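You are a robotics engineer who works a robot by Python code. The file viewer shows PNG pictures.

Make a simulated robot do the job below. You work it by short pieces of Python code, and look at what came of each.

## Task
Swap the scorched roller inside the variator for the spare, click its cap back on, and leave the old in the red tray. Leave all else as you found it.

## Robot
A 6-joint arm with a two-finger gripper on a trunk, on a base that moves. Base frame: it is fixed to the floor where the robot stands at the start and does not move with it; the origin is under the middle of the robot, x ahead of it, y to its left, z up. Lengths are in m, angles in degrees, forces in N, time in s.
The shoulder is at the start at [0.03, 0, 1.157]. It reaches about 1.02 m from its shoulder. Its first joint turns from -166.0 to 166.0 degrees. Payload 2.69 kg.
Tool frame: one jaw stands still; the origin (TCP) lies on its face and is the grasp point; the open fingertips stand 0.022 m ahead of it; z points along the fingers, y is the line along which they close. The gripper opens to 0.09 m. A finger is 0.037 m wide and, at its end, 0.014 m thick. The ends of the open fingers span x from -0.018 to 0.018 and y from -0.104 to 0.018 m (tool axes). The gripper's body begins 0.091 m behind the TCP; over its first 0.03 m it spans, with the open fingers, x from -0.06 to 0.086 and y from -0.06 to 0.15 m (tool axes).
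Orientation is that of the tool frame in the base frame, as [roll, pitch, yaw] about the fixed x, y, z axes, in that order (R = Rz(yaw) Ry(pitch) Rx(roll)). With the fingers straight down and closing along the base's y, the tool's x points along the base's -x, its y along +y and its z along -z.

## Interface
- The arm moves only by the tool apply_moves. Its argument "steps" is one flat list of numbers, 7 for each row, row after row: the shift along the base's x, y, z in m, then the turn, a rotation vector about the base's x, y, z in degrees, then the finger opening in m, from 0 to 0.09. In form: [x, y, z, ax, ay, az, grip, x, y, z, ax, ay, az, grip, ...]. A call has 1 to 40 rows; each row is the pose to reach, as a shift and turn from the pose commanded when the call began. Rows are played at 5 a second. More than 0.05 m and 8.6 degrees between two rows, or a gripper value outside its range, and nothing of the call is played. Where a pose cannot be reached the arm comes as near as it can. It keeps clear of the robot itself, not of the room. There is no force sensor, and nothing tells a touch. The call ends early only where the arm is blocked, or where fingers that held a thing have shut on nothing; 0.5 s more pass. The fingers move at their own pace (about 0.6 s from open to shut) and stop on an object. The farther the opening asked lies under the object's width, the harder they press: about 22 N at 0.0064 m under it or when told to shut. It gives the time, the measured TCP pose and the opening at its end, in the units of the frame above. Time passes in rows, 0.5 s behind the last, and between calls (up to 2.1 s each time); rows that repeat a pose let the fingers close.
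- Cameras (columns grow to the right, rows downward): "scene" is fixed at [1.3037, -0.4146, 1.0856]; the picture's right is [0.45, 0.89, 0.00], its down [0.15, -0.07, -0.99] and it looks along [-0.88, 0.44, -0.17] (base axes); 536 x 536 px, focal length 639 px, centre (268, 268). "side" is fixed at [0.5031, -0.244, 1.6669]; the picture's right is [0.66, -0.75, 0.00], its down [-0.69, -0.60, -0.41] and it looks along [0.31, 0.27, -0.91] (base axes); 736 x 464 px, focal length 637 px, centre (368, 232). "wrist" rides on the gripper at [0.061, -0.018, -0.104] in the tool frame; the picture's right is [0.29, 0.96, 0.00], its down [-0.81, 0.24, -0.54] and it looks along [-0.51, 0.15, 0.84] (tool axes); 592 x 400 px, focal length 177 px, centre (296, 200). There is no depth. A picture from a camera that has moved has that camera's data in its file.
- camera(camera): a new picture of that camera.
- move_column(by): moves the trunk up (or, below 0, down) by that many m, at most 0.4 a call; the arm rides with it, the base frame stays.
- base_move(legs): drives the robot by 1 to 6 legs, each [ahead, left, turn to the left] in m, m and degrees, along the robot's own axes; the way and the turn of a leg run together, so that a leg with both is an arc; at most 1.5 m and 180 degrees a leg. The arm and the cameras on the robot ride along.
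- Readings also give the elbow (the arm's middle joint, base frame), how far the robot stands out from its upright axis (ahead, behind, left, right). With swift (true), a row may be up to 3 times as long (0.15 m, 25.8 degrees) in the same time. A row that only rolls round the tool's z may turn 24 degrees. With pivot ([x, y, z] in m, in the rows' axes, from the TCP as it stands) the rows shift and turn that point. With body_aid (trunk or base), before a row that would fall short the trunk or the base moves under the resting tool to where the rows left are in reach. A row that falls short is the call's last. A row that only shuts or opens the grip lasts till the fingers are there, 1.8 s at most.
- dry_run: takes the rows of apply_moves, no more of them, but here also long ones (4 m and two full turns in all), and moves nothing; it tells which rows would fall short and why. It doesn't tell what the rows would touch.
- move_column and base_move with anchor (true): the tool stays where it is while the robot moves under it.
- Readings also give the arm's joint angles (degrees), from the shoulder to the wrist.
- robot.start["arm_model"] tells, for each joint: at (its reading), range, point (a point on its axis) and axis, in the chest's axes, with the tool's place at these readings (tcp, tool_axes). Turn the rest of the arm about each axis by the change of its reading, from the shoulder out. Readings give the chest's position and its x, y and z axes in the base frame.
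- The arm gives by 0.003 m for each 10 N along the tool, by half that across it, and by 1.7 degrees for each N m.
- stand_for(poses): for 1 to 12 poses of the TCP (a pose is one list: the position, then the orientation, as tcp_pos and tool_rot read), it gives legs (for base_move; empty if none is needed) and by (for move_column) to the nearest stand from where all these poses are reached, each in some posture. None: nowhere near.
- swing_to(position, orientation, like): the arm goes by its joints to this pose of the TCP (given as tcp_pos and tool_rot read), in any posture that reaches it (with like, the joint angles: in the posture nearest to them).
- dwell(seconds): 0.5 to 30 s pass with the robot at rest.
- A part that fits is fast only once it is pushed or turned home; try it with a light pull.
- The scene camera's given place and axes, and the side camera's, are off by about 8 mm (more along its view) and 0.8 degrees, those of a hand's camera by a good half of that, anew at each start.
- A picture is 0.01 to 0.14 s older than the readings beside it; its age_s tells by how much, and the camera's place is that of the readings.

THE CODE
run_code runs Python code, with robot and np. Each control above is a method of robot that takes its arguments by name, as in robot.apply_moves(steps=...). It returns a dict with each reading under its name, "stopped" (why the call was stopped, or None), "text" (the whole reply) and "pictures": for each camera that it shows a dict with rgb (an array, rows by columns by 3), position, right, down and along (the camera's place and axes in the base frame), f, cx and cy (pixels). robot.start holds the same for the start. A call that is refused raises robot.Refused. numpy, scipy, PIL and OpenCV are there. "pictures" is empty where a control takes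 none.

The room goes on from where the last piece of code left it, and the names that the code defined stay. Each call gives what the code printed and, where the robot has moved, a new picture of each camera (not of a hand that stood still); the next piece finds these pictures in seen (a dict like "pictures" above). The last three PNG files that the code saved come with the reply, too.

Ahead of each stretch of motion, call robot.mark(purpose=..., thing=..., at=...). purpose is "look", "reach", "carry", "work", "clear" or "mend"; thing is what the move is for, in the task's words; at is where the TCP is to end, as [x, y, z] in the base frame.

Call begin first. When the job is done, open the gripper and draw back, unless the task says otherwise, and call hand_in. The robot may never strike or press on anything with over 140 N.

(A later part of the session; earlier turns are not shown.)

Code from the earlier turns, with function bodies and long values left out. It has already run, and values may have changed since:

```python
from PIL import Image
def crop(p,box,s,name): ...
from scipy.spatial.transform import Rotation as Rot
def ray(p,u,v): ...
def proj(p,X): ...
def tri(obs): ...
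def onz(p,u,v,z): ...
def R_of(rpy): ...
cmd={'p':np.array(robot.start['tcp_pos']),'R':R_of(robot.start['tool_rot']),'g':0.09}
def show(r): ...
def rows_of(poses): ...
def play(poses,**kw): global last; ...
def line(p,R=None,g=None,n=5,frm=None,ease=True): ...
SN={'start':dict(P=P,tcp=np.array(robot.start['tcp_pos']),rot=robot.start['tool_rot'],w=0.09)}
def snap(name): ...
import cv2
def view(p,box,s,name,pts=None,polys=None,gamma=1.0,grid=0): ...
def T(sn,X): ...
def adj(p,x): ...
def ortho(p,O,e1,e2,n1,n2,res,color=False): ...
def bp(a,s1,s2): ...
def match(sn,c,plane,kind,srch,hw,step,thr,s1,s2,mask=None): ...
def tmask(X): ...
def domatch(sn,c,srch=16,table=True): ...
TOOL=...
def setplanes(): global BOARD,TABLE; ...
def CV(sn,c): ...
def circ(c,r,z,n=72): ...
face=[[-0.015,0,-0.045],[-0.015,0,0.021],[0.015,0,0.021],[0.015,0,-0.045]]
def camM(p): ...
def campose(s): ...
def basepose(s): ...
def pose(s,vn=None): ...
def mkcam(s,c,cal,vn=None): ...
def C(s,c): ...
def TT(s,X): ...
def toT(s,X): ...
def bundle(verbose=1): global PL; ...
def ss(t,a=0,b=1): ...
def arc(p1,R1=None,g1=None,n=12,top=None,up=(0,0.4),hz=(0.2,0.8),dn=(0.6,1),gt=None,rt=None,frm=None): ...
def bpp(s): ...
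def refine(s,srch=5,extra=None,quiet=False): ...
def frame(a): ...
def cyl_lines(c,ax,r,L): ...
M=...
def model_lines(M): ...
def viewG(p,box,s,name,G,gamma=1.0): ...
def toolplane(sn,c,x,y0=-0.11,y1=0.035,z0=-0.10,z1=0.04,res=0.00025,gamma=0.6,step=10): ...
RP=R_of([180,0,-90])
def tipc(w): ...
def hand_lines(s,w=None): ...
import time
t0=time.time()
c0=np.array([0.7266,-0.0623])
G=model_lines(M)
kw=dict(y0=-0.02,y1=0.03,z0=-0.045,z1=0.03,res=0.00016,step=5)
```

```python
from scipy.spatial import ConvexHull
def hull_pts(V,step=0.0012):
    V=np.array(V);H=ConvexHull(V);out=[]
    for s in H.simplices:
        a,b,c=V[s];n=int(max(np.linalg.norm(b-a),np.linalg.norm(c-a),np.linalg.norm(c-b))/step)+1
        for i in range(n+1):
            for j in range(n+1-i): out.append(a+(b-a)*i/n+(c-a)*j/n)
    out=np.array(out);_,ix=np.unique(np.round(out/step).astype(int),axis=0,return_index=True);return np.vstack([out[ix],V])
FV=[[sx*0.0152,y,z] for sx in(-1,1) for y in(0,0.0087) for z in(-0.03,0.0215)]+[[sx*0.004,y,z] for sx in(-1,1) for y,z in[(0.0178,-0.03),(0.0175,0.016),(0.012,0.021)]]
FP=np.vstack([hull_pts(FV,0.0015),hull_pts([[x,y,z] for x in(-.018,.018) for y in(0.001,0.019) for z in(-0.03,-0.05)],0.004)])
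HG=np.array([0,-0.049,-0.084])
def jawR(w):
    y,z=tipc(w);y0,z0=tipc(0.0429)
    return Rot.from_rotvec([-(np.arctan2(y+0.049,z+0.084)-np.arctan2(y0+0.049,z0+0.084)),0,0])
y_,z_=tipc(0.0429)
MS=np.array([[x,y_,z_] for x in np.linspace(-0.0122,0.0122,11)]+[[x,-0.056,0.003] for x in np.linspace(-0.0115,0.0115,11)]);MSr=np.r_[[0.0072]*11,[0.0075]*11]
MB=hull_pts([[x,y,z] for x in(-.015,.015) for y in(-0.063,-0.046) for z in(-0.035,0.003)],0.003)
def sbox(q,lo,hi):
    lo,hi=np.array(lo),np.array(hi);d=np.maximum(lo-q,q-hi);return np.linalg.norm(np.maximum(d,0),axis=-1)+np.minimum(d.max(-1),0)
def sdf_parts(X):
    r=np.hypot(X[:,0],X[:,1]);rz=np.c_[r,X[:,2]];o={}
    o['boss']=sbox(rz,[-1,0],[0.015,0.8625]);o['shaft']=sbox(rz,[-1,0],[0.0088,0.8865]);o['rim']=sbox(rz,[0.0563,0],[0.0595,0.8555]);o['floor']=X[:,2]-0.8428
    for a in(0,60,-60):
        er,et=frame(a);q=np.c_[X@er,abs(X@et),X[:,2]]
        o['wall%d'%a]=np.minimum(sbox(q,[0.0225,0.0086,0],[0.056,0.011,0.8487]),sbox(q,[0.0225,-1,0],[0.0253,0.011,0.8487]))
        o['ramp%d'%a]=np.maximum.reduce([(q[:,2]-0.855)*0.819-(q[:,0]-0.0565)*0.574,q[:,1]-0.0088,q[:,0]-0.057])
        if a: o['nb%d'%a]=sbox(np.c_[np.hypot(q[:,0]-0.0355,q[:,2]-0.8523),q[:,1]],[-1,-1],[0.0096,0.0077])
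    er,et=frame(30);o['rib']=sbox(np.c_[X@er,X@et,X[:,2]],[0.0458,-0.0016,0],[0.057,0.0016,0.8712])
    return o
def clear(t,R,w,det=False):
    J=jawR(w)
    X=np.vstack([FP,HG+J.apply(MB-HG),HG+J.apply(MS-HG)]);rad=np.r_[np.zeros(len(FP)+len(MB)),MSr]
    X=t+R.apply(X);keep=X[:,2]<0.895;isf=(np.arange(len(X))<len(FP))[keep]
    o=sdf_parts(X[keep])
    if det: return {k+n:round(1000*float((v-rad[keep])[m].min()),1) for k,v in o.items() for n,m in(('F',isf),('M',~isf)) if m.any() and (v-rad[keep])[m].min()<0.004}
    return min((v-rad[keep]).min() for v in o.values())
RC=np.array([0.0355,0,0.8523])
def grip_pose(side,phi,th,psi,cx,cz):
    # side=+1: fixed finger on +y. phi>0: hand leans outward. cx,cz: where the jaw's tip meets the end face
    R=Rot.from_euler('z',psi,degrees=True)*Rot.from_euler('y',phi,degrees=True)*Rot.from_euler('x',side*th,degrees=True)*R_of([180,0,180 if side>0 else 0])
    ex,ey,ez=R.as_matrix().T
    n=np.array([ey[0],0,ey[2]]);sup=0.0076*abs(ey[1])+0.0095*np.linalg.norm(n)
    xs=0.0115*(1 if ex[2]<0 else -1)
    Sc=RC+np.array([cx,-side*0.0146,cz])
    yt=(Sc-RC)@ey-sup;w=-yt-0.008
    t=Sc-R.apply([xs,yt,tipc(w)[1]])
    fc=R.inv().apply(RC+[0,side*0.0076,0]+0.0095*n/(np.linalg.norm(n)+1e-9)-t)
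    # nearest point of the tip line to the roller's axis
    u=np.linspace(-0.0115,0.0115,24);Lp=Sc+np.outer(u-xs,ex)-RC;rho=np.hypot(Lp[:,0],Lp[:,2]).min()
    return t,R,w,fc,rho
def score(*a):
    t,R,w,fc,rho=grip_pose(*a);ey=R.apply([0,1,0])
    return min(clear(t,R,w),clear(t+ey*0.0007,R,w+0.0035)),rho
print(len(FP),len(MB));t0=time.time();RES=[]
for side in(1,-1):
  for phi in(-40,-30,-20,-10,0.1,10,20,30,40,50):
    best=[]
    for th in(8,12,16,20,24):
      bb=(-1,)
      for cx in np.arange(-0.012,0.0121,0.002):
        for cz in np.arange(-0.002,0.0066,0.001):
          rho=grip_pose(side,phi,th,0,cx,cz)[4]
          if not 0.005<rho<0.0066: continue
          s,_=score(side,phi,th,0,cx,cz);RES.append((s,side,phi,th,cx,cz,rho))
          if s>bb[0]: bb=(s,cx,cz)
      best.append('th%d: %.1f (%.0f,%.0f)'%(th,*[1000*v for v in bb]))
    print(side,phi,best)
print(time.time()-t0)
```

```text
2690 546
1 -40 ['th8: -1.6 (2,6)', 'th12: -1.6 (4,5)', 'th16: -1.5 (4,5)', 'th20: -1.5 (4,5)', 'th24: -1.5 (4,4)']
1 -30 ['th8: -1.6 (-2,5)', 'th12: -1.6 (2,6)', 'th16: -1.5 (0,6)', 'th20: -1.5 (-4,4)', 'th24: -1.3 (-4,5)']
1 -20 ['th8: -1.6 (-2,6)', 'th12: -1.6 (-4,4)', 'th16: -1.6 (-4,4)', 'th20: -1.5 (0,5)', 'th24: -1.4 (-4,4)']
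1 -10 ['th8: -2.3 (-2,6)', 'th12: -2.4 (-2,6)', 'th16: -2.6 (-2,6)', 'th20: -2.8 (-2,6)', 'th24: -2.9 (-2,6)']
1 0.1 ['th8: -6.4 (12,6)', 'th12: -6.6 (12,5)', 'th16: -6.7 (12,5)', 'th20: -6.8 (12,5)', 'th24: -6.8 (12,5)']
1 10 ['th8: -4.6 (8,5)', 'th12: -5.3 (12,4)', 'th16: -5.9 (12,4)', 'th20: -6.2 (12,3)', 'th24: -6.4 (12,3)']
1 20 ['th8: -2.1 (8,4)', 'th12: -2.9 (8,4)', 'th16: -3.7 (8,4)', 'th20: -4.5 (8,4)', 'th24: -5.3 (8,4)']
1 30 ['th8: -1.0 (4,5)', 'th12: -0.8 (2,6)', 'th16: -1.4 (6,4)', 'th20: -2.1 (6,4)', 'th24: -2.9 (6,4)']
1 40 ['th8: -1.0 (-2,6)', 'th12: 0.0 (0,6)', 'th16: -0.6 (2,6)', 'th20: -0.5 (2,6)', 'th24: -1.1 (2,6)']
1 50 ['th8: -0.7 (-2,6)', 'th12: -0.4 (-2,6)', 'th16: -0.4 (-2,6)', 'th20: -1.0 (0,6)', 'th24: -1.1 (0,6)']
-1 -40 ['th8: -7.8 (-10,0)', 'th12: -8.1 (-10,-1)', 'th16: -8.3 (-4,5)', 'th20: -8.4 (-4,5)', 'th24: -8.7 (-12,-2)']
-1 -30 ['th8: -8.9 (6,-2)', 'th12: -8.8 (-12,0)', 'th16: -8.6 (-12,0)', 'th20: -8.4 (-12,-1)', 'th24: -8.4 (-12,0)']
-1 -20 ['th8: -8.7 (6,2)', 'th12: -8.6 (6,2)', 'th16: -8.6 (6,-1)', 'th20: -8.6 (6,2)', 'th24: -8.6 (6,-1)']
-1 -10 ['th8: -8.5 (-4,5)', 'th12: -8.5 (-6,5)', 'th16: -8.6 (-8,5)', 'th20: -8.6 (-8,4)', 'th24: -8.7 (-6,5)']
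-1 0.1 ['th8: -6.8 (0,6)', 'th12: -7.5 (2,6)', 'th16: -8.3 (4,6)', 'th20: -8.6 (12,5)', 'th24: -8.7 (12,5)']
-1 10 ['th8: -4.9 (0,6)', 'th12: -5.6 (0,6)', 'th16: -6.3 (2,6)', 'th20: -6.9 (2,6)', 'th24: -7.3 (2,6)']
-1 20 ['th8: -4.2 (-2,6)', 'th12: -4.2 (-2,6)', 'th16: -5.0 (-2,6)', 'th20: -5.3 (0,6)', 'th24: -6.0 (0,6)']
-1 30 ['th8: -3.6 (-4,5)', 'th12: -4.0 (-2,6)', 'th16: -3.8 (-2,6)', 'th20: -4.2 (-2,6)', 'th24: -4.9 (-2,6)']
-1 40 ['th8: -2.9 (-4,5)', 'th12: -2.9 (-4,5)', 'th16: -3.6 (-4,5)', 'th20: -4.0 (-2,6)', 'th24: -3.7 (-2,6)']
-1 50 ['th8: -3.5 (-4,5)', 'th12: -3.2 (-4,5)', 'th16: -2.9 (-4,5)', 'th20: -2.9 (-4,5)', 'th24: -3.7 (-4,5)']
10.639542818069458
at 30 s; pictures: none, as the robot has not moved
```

```python
FPn=FP[(FP[:,2]>-0.028)|(FP[:,1]>0.0)]
def evalg(x,side=1):
    phi,th,psi,cx,cz=x
    t,R,w,fc,rho=grip_pose(side,phi,th,psi,cx,cz)
    ex,ey,ez=R.as_matrix().T
    y,z=tipc(w);Lp=t+R.apply(np.c_[np.linspace(-0.0115,0.0115,47),np.full(47,y),np.full(47,z)])-RC
    rh=np.hypot(Lp[:,0],Lp[:,2]);k=np.minimum(1,0.0093/rh)
    cp=np.c_[Lp[:,0]*k,np.full(47,-side*0.0076),Lp[:,2]*k];dist=np.linalg.norm(Lp-cp,axis=1)+1e-3*rh;i=dist.argmin()
    cm=cp[i];nm=(cm-Lp[i]);nm/=np.linalg.norm(nm)
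    w=w+(0.007-dist[i])
    cf=t+R.apply(fc)-RC;l=cf-cm;l/=np.linalg.norm(l)
    am=np.degrees(np.arccos(l@nm));af=np.degrees(np.arccos(l@ey))
    fm=min(0.015-abs(fc[0]),0.021-fc[2])
    cl=min(clear(t,R,w),clear(t+ey*0.0005,R,w+0.003))
    return dict(cl=cl,am=am,af=af,fm=fm,rho=rh[i],w=w,t=t,R=R,cm=cm,cf=cf,fc=fc)
def obj(x,side=1):
    e=evalg(x,side)
    return min(e['cl']*1000,(e['fm']-0.0015)*1000,(0.0088-e['rho'])*1000,(22-max(e['am'],e['af']))/4)
rng=np.random.default_rng(0);t0=time.time();BEST={}
for phi in(-45,-35,-25,-15,-8,8,15,25,35):
    X=np.c_[np.full(250,phi),rng.uniform(5,38,250),rng.uniform(-20,20,250),rng.uniform(-0.008,0.008,250),rng.uniform(0.002,0.0095,250)]
    v=np.array([obj(x) for x in X]);top=[]
    for i in np.argsort(-v)[:3]:
        x,b=X[i],v[i];sg=np.array([0,4,5,0.002,0.001])
        for it in range(200):
            xn=x+sg*rng.normal(size=5)*(1-it/220);bn=obj(xn)
            if bn>b:x,b=xn,bn
        top.append((b,x))
    b,x=max(top,key=lambda a:a[0]);BEST[phi]=x;e=evalg(x)
    print('phi',phi,'score %.2f'%b,'th %.1f psi %.1f cx %.1f cz %.1f'%(x[1],x[2],x[3]*1e3,x[4]*1e3),'cl %.1f am %.0f af %.0f fm %.1f rho %.1f w %.1f'%(e['cl']*1e3,e['am'],e['af'],e['fm']*1e3,e['rho']*1e3,e['w']*1e3),clear(e['t'],e['R'],e['w']+0.003,True))
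print(time.time()-t0)
```

```text
phi -45 score 0.53 th 11.6 psi -14.6 cx 2.3 cz 7.4 cl 0.5 am 13 af 10 fm 2.0 rho 7.7 w 14.2 {'shaftF': 3.9, 'rimF': 0.7, 'wall0F': 1.5, 'ramp0F': 0.8, 'nb-60M': 0.8, 'ribF': 0.8}
phi -35 score 0.99 th 13.4 psi -13.3 cx 1.4 cz 7.0 cl 1.0 am 12 af 7 fm 2.5 rho 7.1 w 14.3 {'rimF': 1.7, 'rimM': 3.8, 'wall0F': 1.1, 'wall0M': 3.7, 'ramp0F': 2.5, 'nb-60M': 0.7, 'ribF': 1.5}
phi -25 score 1.12 th 13.7 psi -10.9 cx 0.7 cz 7.6 cl 1.1 am 11 af 9 fm 2.7 rho 7.6 w 14.1 {'rimF': 1.5, 'rimM': 2.5, 'wall0F': 1.5, 'ramp0F': 1.7, 'nb-60M': 0.8, 'ribF': 1.8}
phi -15 score 0.66 th 17.7 psi -8.9 cx -0.5 cz 8.1 cl 0.7 am 11 af 14 fm 3.0 rho 8.1 w 13.7 {'rimF': 1.7, 'rimM': 0.5, 'wall0F': 3.5, 'ramp0F': 1.4, 'ramp0M': 3.5, 'nb-60M': 0.5, 'ribF': 1.2}
phi -8 score -0.26 th 16.0 psi -7.7 cx -0.8 cz 9.0 cl -0.3 am 14 af 18 fm 4.3 rho 9.1 w 13.6 {'rimF': 0.1, 'rimM': -0.4, 'wall0F': 4.0, 'ramp0F': 0.3, 'ramp0M': 3.1, 'nb-60M': 0.7, 'ribF': 0.7}
phi 8 score -1.30 th 8.1 psi 0.0 cx 6.7 cz 9.2 cl -1.3 am 7 af 7 fm 8.9 rho 10.1 w 13.8 {'bossF': 1.8, 'bossM': 3.3, 'wall0F': 1.0, 'ramp0F': 2.7, 'nb60F': -1.0, 'nb-60M': -1.7, 'ribF': 0.6}
phi 15 score -0.61 th 8.7 psi -0.1 cx 6.2 cz 8.0 cl -0.6 am 5 af 9 fm 7.3 rho 9.4 w 14.0 {'bossF': 1.1, 'bossM': 3.5, 'rimM': 3.2, 'wall0F': -0.1, 'ramp0F': 2.9, 'nb60F': -0.3, 'nb-60M': -1.0, 'ribF': 0.6}
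phi 25 score 0.20 th 13.5 psi 1.0 cx 4.2 cz 7.5 cl 0.2 am 6 af 10 fm 4.4 rho 8.6 w 13.8 {'bossF': 0.3, 'rimM': 3.0, 'wall0F': 1.3, 'nb60F': 1.4, 'nb-60M': 0.0, 'ribF': 1.3}
phi 35 score 1.27 th 16.5 psi 5.2 cx 3.5 cz 6.7 cl 1.3 am 9 af 8 fm 3.6 rho 7.5 w 14.0 {'bossF': 3.2, 'rimM': 1.9, 'wall0F': 1.8, 'wall0M': 3.4, 'nb60F': 3.5, 'nb-60M': 0.9, 'ribF': 1.7}
32.24696683883667
at 30 s; pictures: none, as the robot has not moved
```

```python
def sil(s,c,box,sc,gamma=0.7,w=None):
    p=C(s,c);w=SN[s]['w'] if w is None else w;J=jawR(w)
    im=np.array(view(p,box,sc,'/tmp/t.png',gamma=gamma))
    f=lambda X:(proj(p,TT(s,X))-box[:2])*sc
    cen=HG+J.apply(MS-HG)
    sph=rng.normal(size=(600,3));sph/=np.linalg.norm(sph,axis=1)[:,None]
    for X,col in[(np.vstack([cen[0]+sph*MSr[0],cen[10]+sph*MSr[0]]),(255,0,0)),(np.vstack([cen[11]+sph*MSr[11],cen[21]+sph*MSr[11]]),(255,255,0)),(HG+J.apply(MB-HG),(0,255,0)),(np.array(FV),(0,255,255))]:
        h=cv2.convexHull(f(X).astype(np.int32));cv2.polylines(im,[h],True,col,1)
    return im
def autobox(s,c,h):
    u,v=proj(C(s,c),TT(s,np.r_[0,tipc(SN[s]['w'])]));return (int(u-h),int(v-h),int(u-h)+2*h,int(v-h)+2*h)
rows=[np.hstack([sil(s,'scene',autobox(s,'scene',25),7) for s in('h1','c5','r1','r2')]),
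      np.hstack([sil(s,'wrist',autobox(s,'wrist',35),5) for s in('start','h1','c5','r2')]),
      np.hstack([sil(s,'side',autobox(s,'side',25),7,1.0) for s in('h1','c3','p1','r2')])]
Image.fromarray(np.vstack(rows)).save('a.png')
```

```text
at 30 s; pictures: t.png, a.png
```

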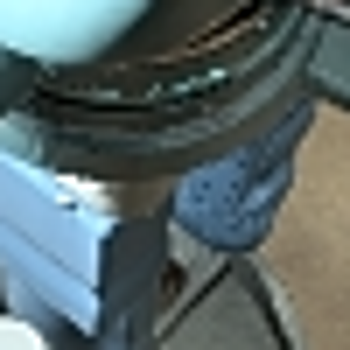

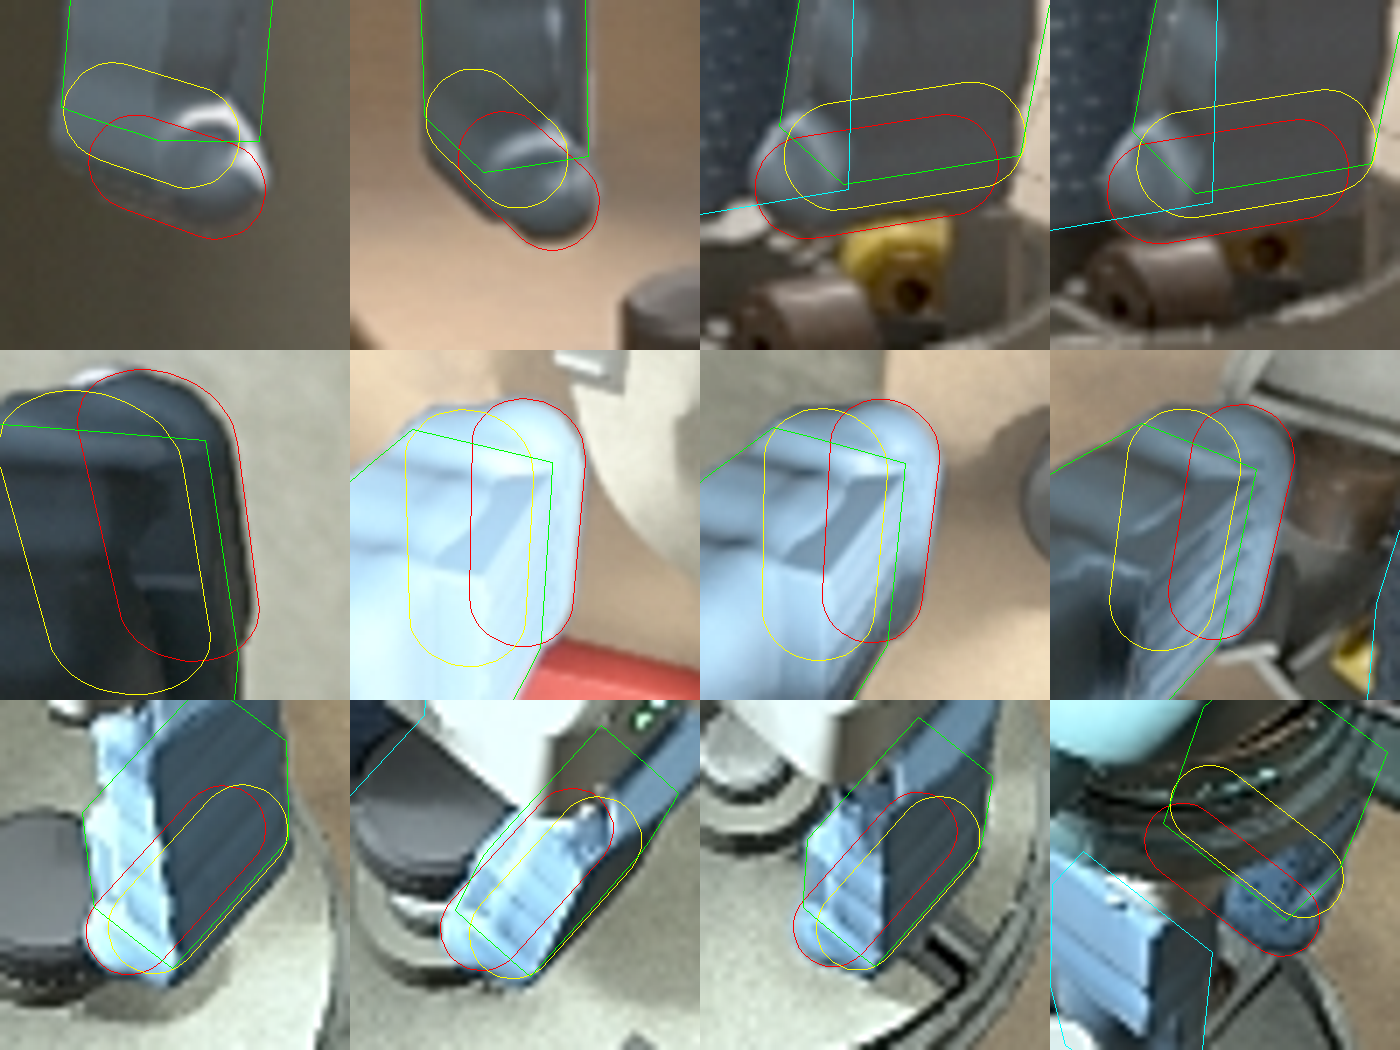

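```python
def tipc(w):
    y=-(w+0.008);return np.array([y,-0.084+np.sqrt(0.0942**2-(y+0.049)**2)])
y_,z_=tipc(0.0429)
MS=np.array([[x,y_,z_] for x in np.linspace(-0.012,0.012,11)]+[[x,-0.056,0.003] for x in np.linspace(-0.0115,0.0115,11)]);MSr=np.r_[[0.0071]*11,[0.0075]*11]
MB=hull_pts([[x,y,z] for x in(-.0155,.0155) for y in(-0.063,-0.046) for z in(-0.035,0.0052)],0.002)
top=[]
for ph in(-35,-25):
  for rep in range(3):
    x=BEST[ph].copy();b=obj(x);sg=np.array([3,3,3,0.0012,0.0006])
    for it in range(700):
        xn=x+sg*rng.normal(size=5)*(1-it/720)*rng.uniform();bn=obj(xn)
        if bn>b:x,b=xn,bn
    top.append((b,x));e=evalg(x)
    print('score %.2f'%b,x,'cl %.1f am %.0f af %.0f fm %.1f rho %.1f w %.1f'%(e['cl']*1e3,e['am'],e['af'],e['fm']*1e3,e['rho']*1e3,e['w']*1e3))
b,XG=max(top,key=lambda a:a[0]);EG=evalg(XG)
print({k:v for k,v in EG.items() if k!='R'},EG['R'].as_euler('xyz',degrees=True),'\n',EG['R'].as_matrix())
RG=EG['R'];TG=EG['t']+np.r_[c0,0];ex,ey,ez=RG.as_matrix().T
def own(t,R,w):
    J=jawR(w);f=lambda X:sbox(np.c_[np.hypot(X[:,0]-RC[0],X[:,2]-RC[2]),abs(X[:,1])],[-1,-1],[0.0095,0.0076])
    return round(1e3*f(t+R.apply(FP)).min(),1),round(1e3*(f(t+R.apply(HG+J.apply(MS-HG)))-MSr).min(),1)
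for name,dv in(('vertical',np.array([0,0,1.])),):
  for h in(0,0.002,0.004,0.007,0.01,0.014,0.018):
    t=EG['t']+ey*0.0007+dv*h;print(name,h,own(t,RG,0.018),clear(t,RG,0.018,True))
```

```text
score 0.80 [-38.24    11.5803 -12.8228   0.0017   0.0078] cl 0.8 am 12 af 10 fm 2.3 rho 8.0 w 14.2
score 0.95 [-32.4996  12.6833 -11.9691   0.0011   0.0078] cl 1.0 am 11 af 9 fm 2.5 rho 7.8 w 14.1
score 1.00 [-30.7496  13.0548 -11.7099   0.001    0.0077] cl 1.0 am 11 af 9 fm 2.5 rho 7.8 w 14.1
score 1.19 [-24.6615  14.3458 -10.4812   0.0004   0.0076] cl 1.2 am 11 af 9 fm 2.7 rho 7.6 w 14.1
score 1.16 [-25.4318  14.1288 -10.8801   0.0006   0.0076] cl 1.2 am 11 af 9 fm 2.7 rho 7.6 w 14.1
score 1.19 [-24.798   14.2817 -10.4567   0.0005   0.0076] cl 1.2 am 11 af 9 fm 2.7 rho 7.6 w 14.1
{'cl': np.float64(0.0011920542087702998), 'am': np.float64(10.850825605759706), 'af': np.float64(9.233647744647502), 'fm': np.float64(0.002695621246754796), 'rho': np.float64(0.007608516058676866), 'w': np.float64(0.014068781936486325), 't': array([0.0451, 0.0039, 0.8752]), 'cm': array([ 0.0004, -0.0076,  0.0076]), 'cf': array([0.003 , 0.0076, 0.009 ]), 'fc': array([ 0.0123, -0.    ,  0.0099])} [165.6542  24.6615 169.5188] 
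 [[-0.8936  0.0746  0.4426]
 [ 0.1653  0.9715  0.1701]
 [-0.4173  0.2252 -0.8805]]
vertical 0 (np.float64(0.7), np.float64(2.8)) {'rimF': 1.3, 'rimM': 2.2, 'wall0F': 1.4, 'ramp0F': 1.6, 'nb-60M': 1.0, 'ribF': 1.1}
vertical 0.002 (np.float64(1.2), np.float64(2.8)) {'rimF': 3.1, 'wall0F': 3.4, 'ramp0F': 2.9, 'nb-60M': 1.2, 'ribF': 1.2}
vertical 0.004 (np.float64(1.7), np.float64(2.8)) {'nb-60M': 1.9, 'ribF': 1.4}
vertical 0.007 (np.float64(2.3), np.float64(3.3)) {'nb-60M': 3.5, 'ribF': 1.6}
vertical 0.01 (np.float64(3.1), np.float64(4.6)) {'ribF': 1.9}
vertical 0.014 (np.float64(4.7), np.float64(7.1)) {'ribF': 2.2}
vertical 0.018 (np.float64(7.9), np.float64(10.2)) {'ribF': 2.6}
at 30 s; pictures: none, as the robot has not moved
```

```python
HOV=TG+ey*0.0007+[0,0,0.013]
path=arc(HOV,RG,0.018,n=26,top=0.918,up=(0,0.25),hz=(0.17,0.62),dn=(0.72,1),rt=(0.14,0.9))
prev=cmd['R']
for p,R,g in path:
    print(p,round(np.degrees((R*prev.inv()).magnitude()),1),round(1e3*clear(p-np.r_[c0,0],R,g),1) if p[2]<0.912 else '');prev=R
dr=robot.dry_run(steps=rows_of(path));print(dr['text'])
```

```text
[ 0.7503 -0.0625  0.8717] 0.0 -7.5
[ 0.7503 -0.0625  0.8797] 0.0 -3.3
[ 0.7503 -0.0625  0.8904] 0.0 -2.6
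[ 0.7503 -0.0625  0.9017] 0.1 -1.5
[ 0.7505 -0.0625  0.9113] 1.3 5.0
[ 0.7514 -0.0623  0.9172] 2.6 
[ 0.753  -0.0619  0.918 ] 3.8 
[ 0.7551 -0.0614  0.918 ] 4.8 
[ 0.7576 -0.0609  0.918 ] 5.6 
[ 0.7603 -0.0603  0.918 ] 6.4 
[ 0.763  -0.0597  0.918 ] 6.9 
[ 0.7656 -0.0591  0.918 ] 7.3 
[ 0.768  -0.0586  0.918 ] 7.5 
[ 0.7699 -0.0582  0.918 ] 7.6 
[ 0.7712 -0.0579  0.918 ] 7.5 
[ 0.7717 -0.0577  0.918 ] 7.3 
[ 0.7717 -0.0577  0.918 ] 6.9 
[ 0.7717 -0.0577  0.918 ] 6.4 
[ 0.7717 -0.0577  0.9179] 5.7 
[ 0.7717 -0.0577  0.9156] 4.8 
[ 0.7717 -0.0577  0.9111] 3.8 16.6
[ 0.7717 -0.0577  0.9054] 2.6 11.1
[ 0.7717 -0.0577  0.8993] 1.3 5.5
[ 0.7717 -0.0577  0.8938] 0.1 2.6
[ 0.7717 -0.0577  0.8899] 0.0 2.3
[ 0.7717 -0.0577  0.8883] 0.0 2.1
every row is in reach
at 30 s; pictures: scene, wrist, side
```

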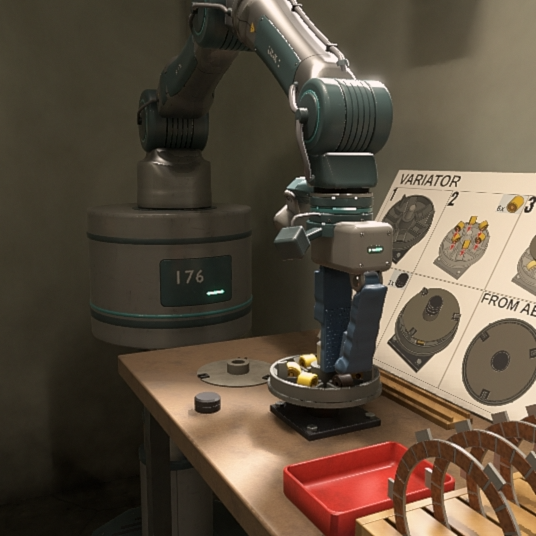

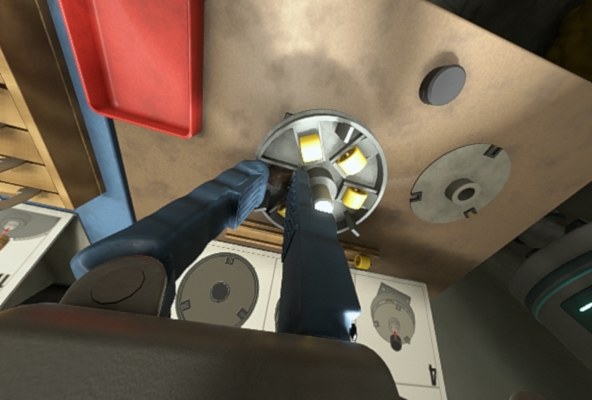

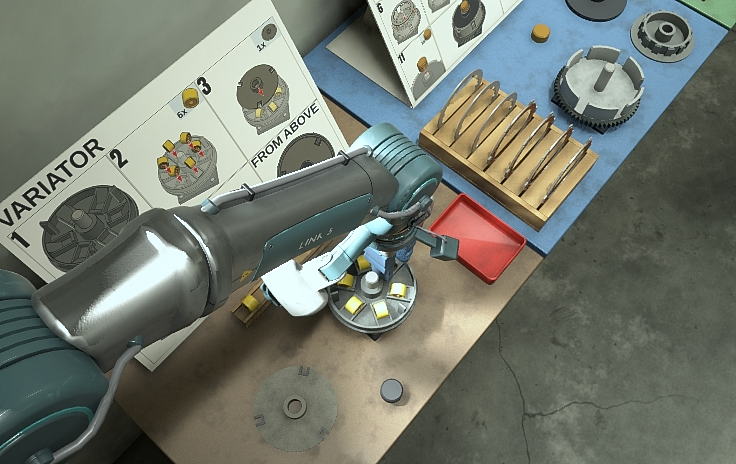

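```python
path=arc(HOV,RG,0.018,n=25,top=0.918,up=(0,0.22),hz=(0.15,0.62),dn=(0.72,1),rt=(0.13,0.9),frm=(np.array([0.7525,-0.0622,0.880]),RP,0.018))
robot.mark(purpose='mend',thing='scorched roller (finger too thick for the gap at the boss; go to its end faces)',at=list(TG))
r=play(path)
d=snap('r3');bpp('r3');refine('r3')
def hand_lines(s,w=None):
    w=SN[s]['w'] if w is None else w;y,z=tipc(w);a=np.linspace(0,2*np.pi,25)
    L=[TT(s,face)]+[TT(s,[[x,0,-0.03],[x,0,0.021],[x,0.0085,0.021],[x,0.0085,-0.03]]) for x in(-0.015,0.015)]
    L+=[TT(s,np.c_[np.full(25,x),y+0.007*np.cos(a),z+0.007*np.sin(a)]) for x in(-0.0115,0.0115)]
    return L
viewG(C('r3','scene'),(280,310,400,402),10,'a.png',[G[0][:2],[],G[2],G[3],hand_lines('r3')],0.6)
viewG(C('r3','wrist'),(210,90,370,230),7,'b.png',G+[hand_lines('r3')],0.7)
viewG(C('r3','side'),(320,216,434,338),8,'c.png',G+[hand_lines('r3')])
```

```text
stopped None | tcp [0.772, -0.0572, 0.8898] rot [165.8, 24.7, 169.9] w 0.0184 | cmd [ 0.7717 -0.0577  0.8883] [165.7  24.7 169.5] | q [8.9, 55.8, 0.0, 81.8, 39.6, 22.0, -36.3] t 35.6
r3 [ 0.7718 -0.0578  0.8897] [165.76  24.66 169.94]
r3 refined [ 0.7715 -0.0583  0.8902] [165.8   24.57 169.98] n 106 med 0.29 minus cmd [-0.0002 -0.0005  0.0018]
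at 36 s; pictures: scene, wrist, side, a.png, b.png, c.png
```

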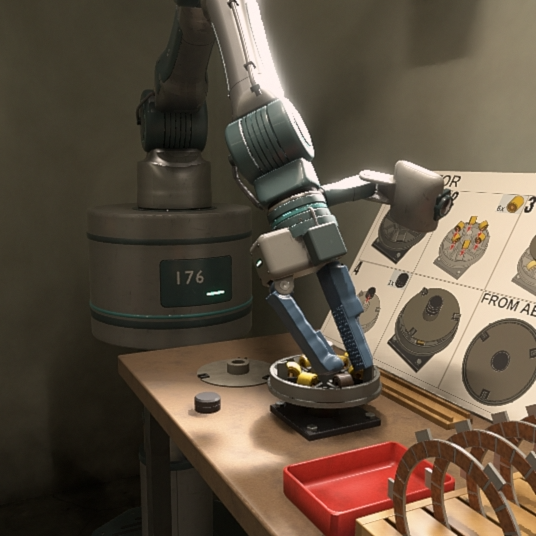

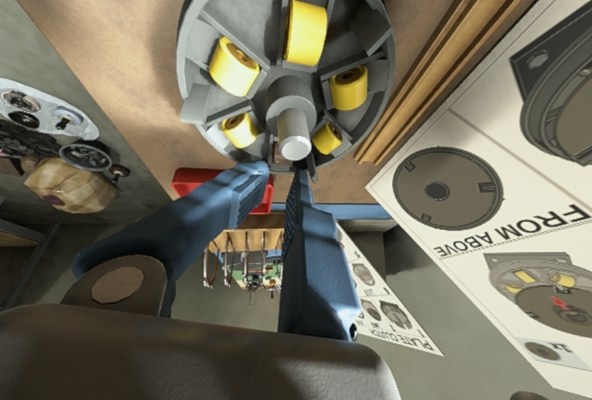

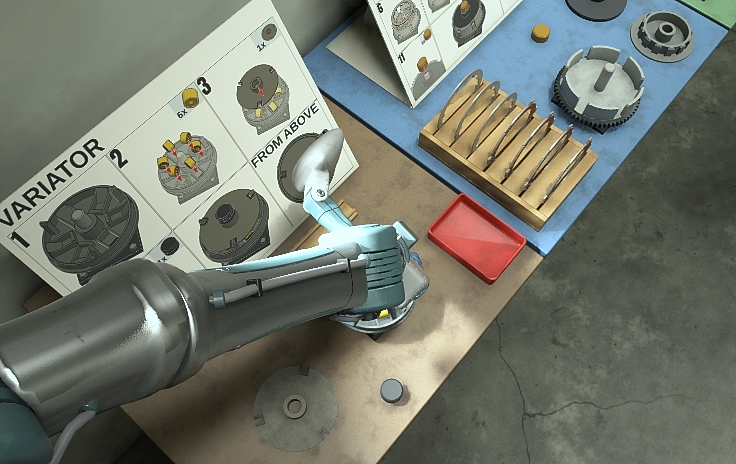

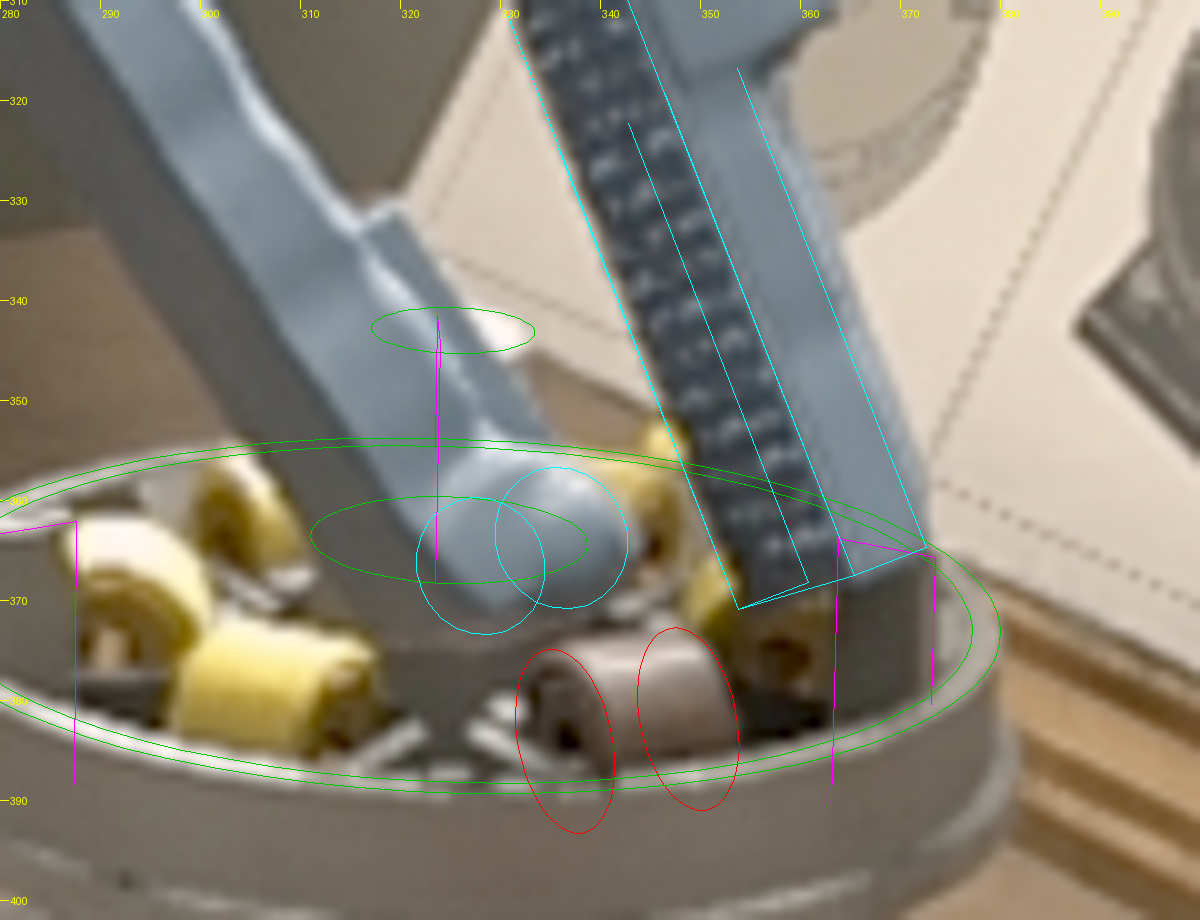

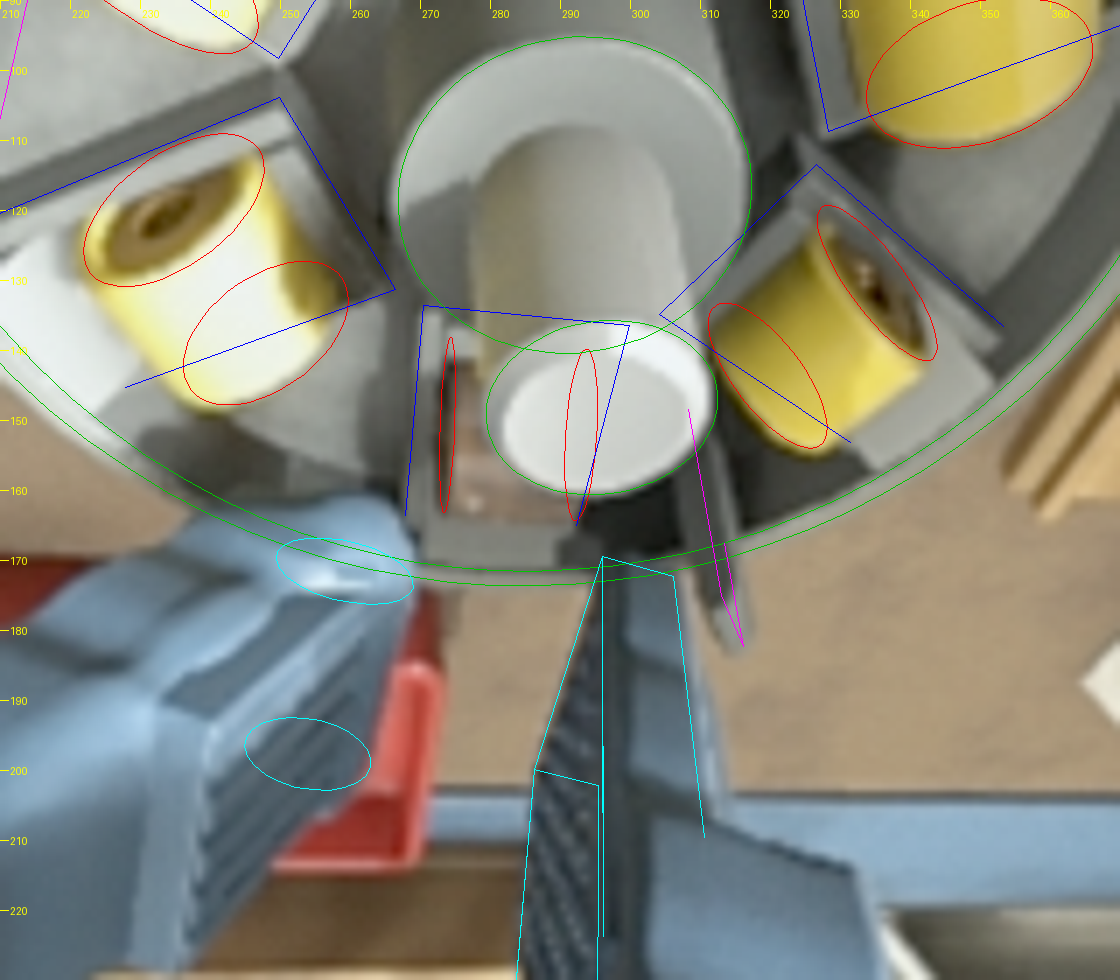

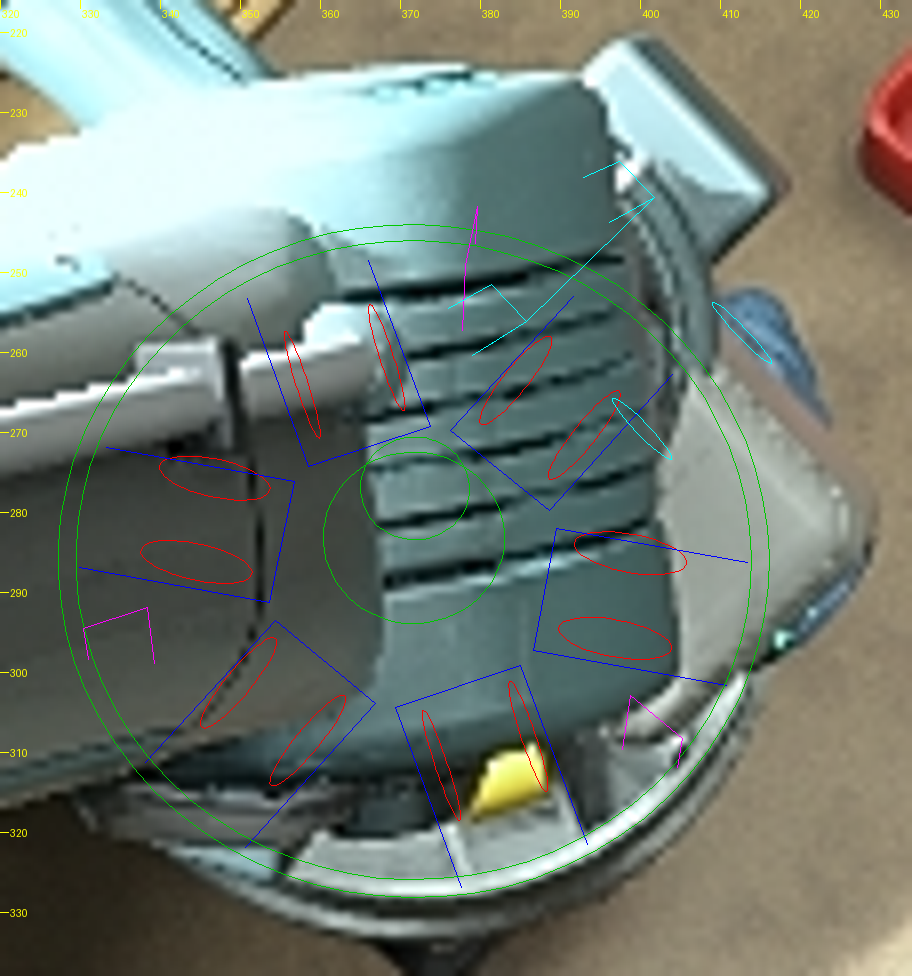

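```python
robot.mark(purpose='reach',thing='scorched roller',at=list(TG))
r=play(line([0.7718,-0.0577,0.8732],RG,0.018,n=5))
d=snap('r4');bpp('r4');refine('r4')
t,R=pose('r4');print(own(t-np.r_[c0,0],R,0.0184),clear(t-np.r_[c0,0],R,0.0184,True))
viewG(C('r4','scene'),(280,320,400,402),10,'a.png',[G[0][:2],[],[],[],hand_lines('r4')],0.6)
viewG(C('r4','wrist'),(210,110,370,240),7,'b.png',[G[0][:2],[],G[2],G[3],hand_lines('r4')],0.7)
```

```text
stopped None | tcp [0.7713, -0.0582, 0.8744] rot [165.8, 24.7, 169.9] w 0.0184 | cmd [ 0.7718 -0.0577  0.8732] [165.7  24.7 169.5] | q [8.9, 57.2, 0.0, 81.5, 41.5, 21.1, -38.4] t 36.8
r4 [ 0.771  -0.0581  0.8739] [165.76  24.72 169.93]
r4 refined [ 0.771  -0.0588  0.8761] [165.83  24.62 170.01] n 92 med 0.36 minus cmd [-0.0008 -0.0011  0.0029]
(np.float64(-0.2), np.float64(4.3)) {'rimF': 2.4, 'rimM': 2.8, 'wall0F': 2.1, 'ramp0F': 2.4, 'nb-60M': -0.2, 'ribF': 1.6}
at 37 s; pictures: scene, wrist, side, a.png, b.png
```

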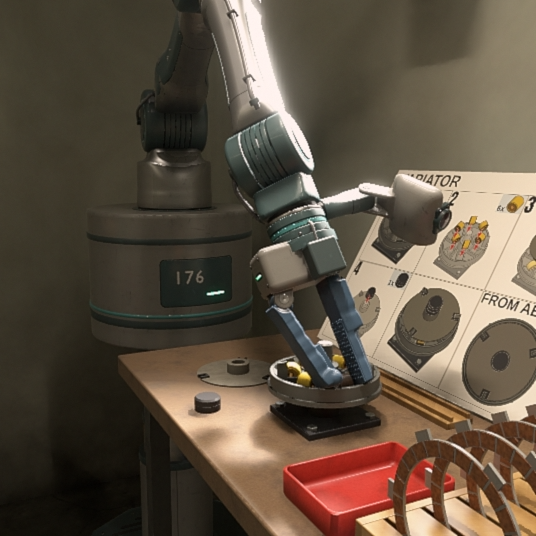

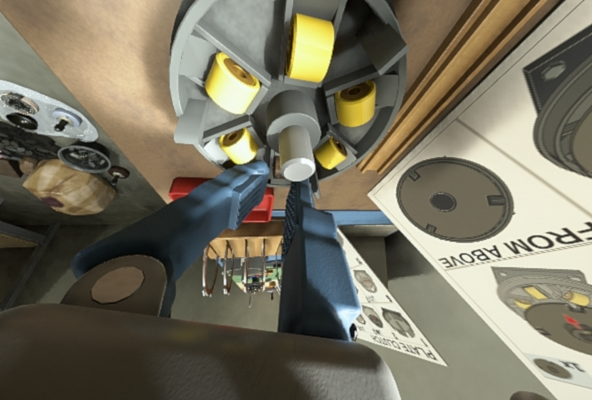

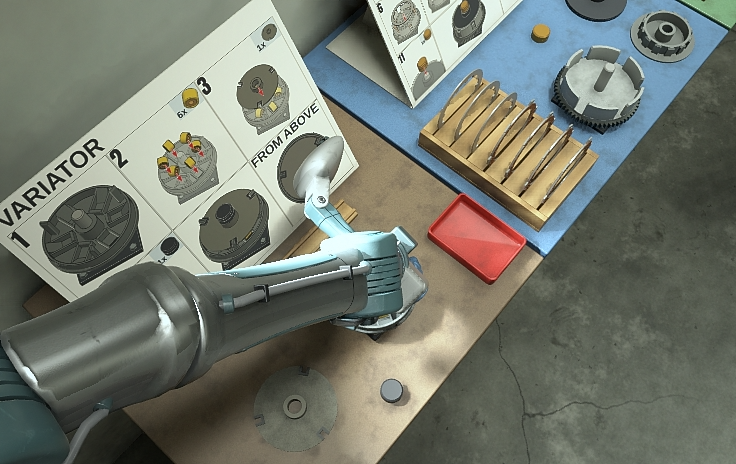

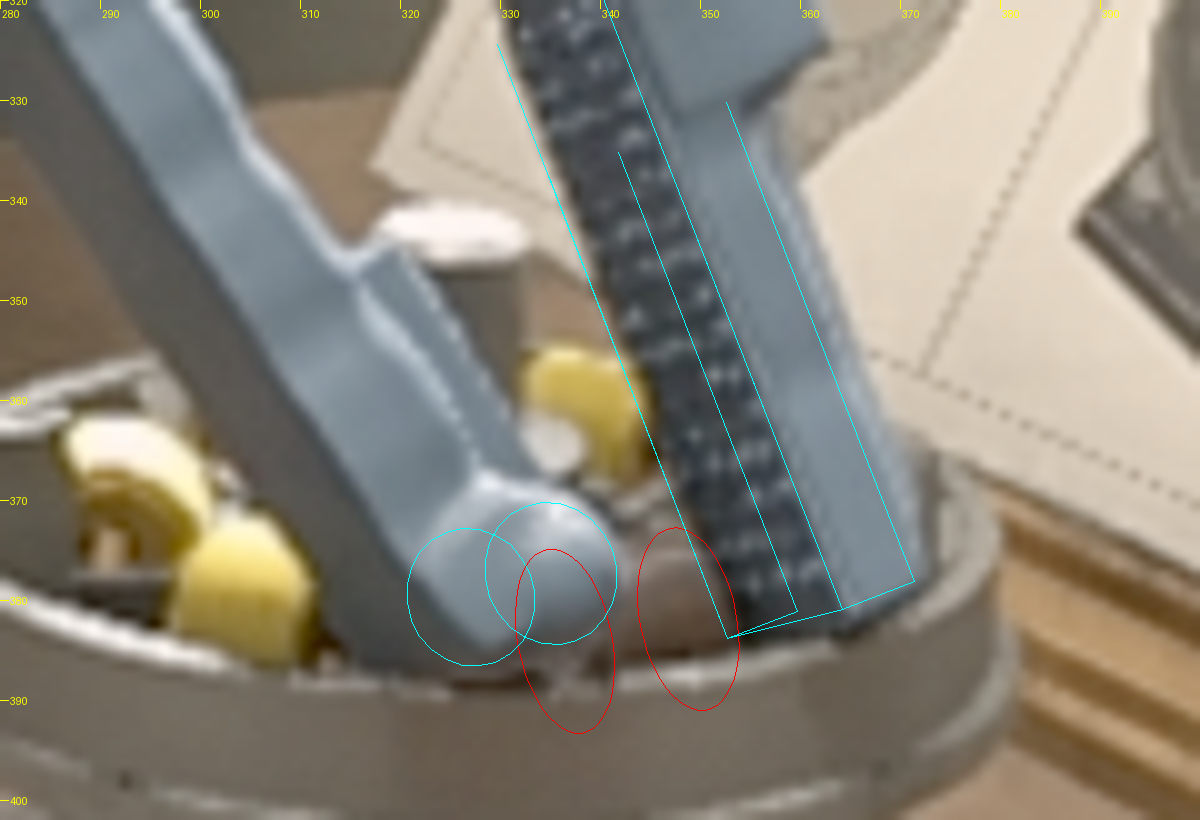

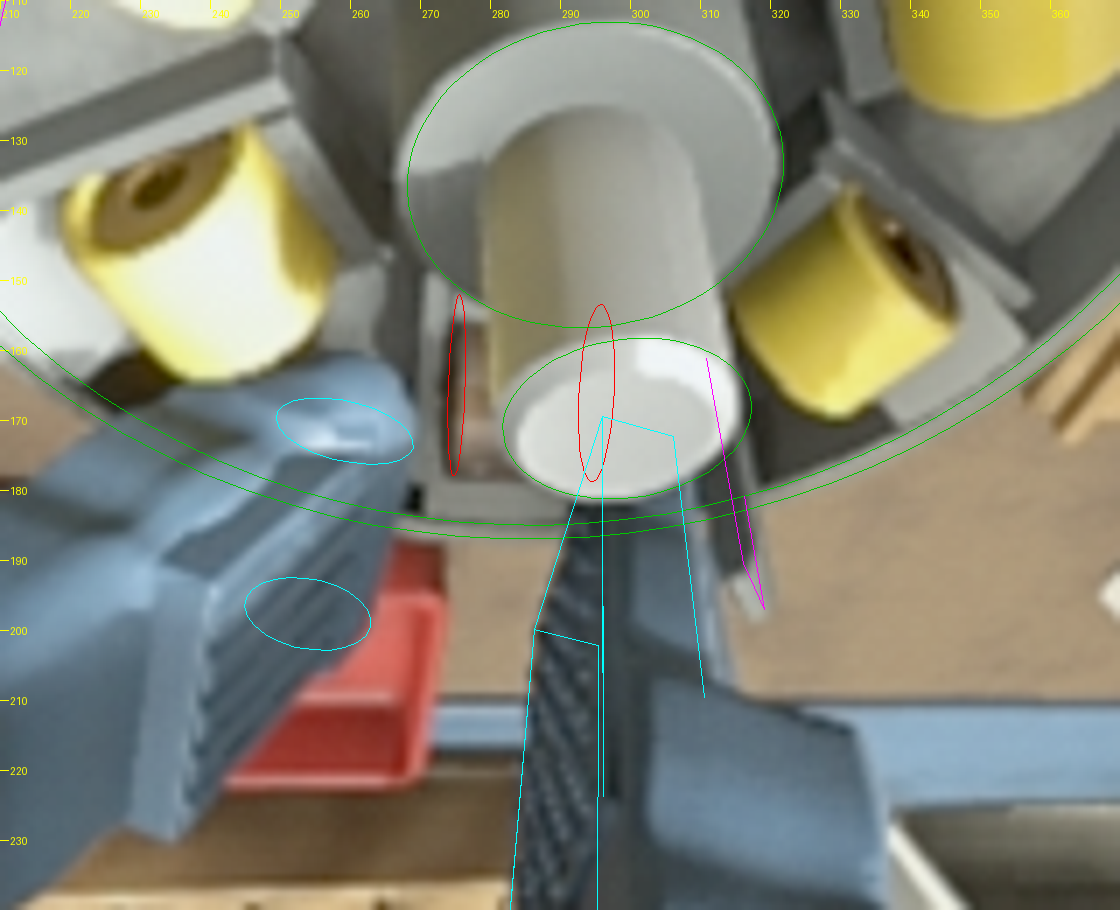

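```python
p1=cmd['p']+[0.0003,0,-0.0012]
r=play([(p1,RG,0.018),(p1,RG,0.0105),(p1,RG,0.0105),(p1,RG,0.0105)])
d=snap('r5');bpp('r5');refine('r5')
viewG(C('r5','scene'),(280,320,400,402),10,'a.png',[G[0][:2]],0.6)
viewG(C('r5','wrist'),(210,110,370,240),7,'b.png',[G[0][:2],[],G[2],G[3]],0.7)
```

```text
stopped None | tcp [0.7717, -0.0579, 0.8743] rot [165.6, 24.5, 169.3] w 0.0135 | cmd [ 0.7721 -0.0577  0.872 ] [165.7  24.7 169.5] | q [8.8, 57.3, 0.0, 81.2, 40.7, 21.2, -36.9] t 37.9
r5 [ 0.7711 -0.0577  0.8746] [165.62  24.5  169.35]
r5 refined [ 0.7715 -0.0584  0.876 ] [165.71  24.42 169.37] n 91 med 0.39 minus cmd [-0.0006 -0.0007  0.004 ]
at 38 s; pictures: scene, wrist, side, a.png, b.png
```

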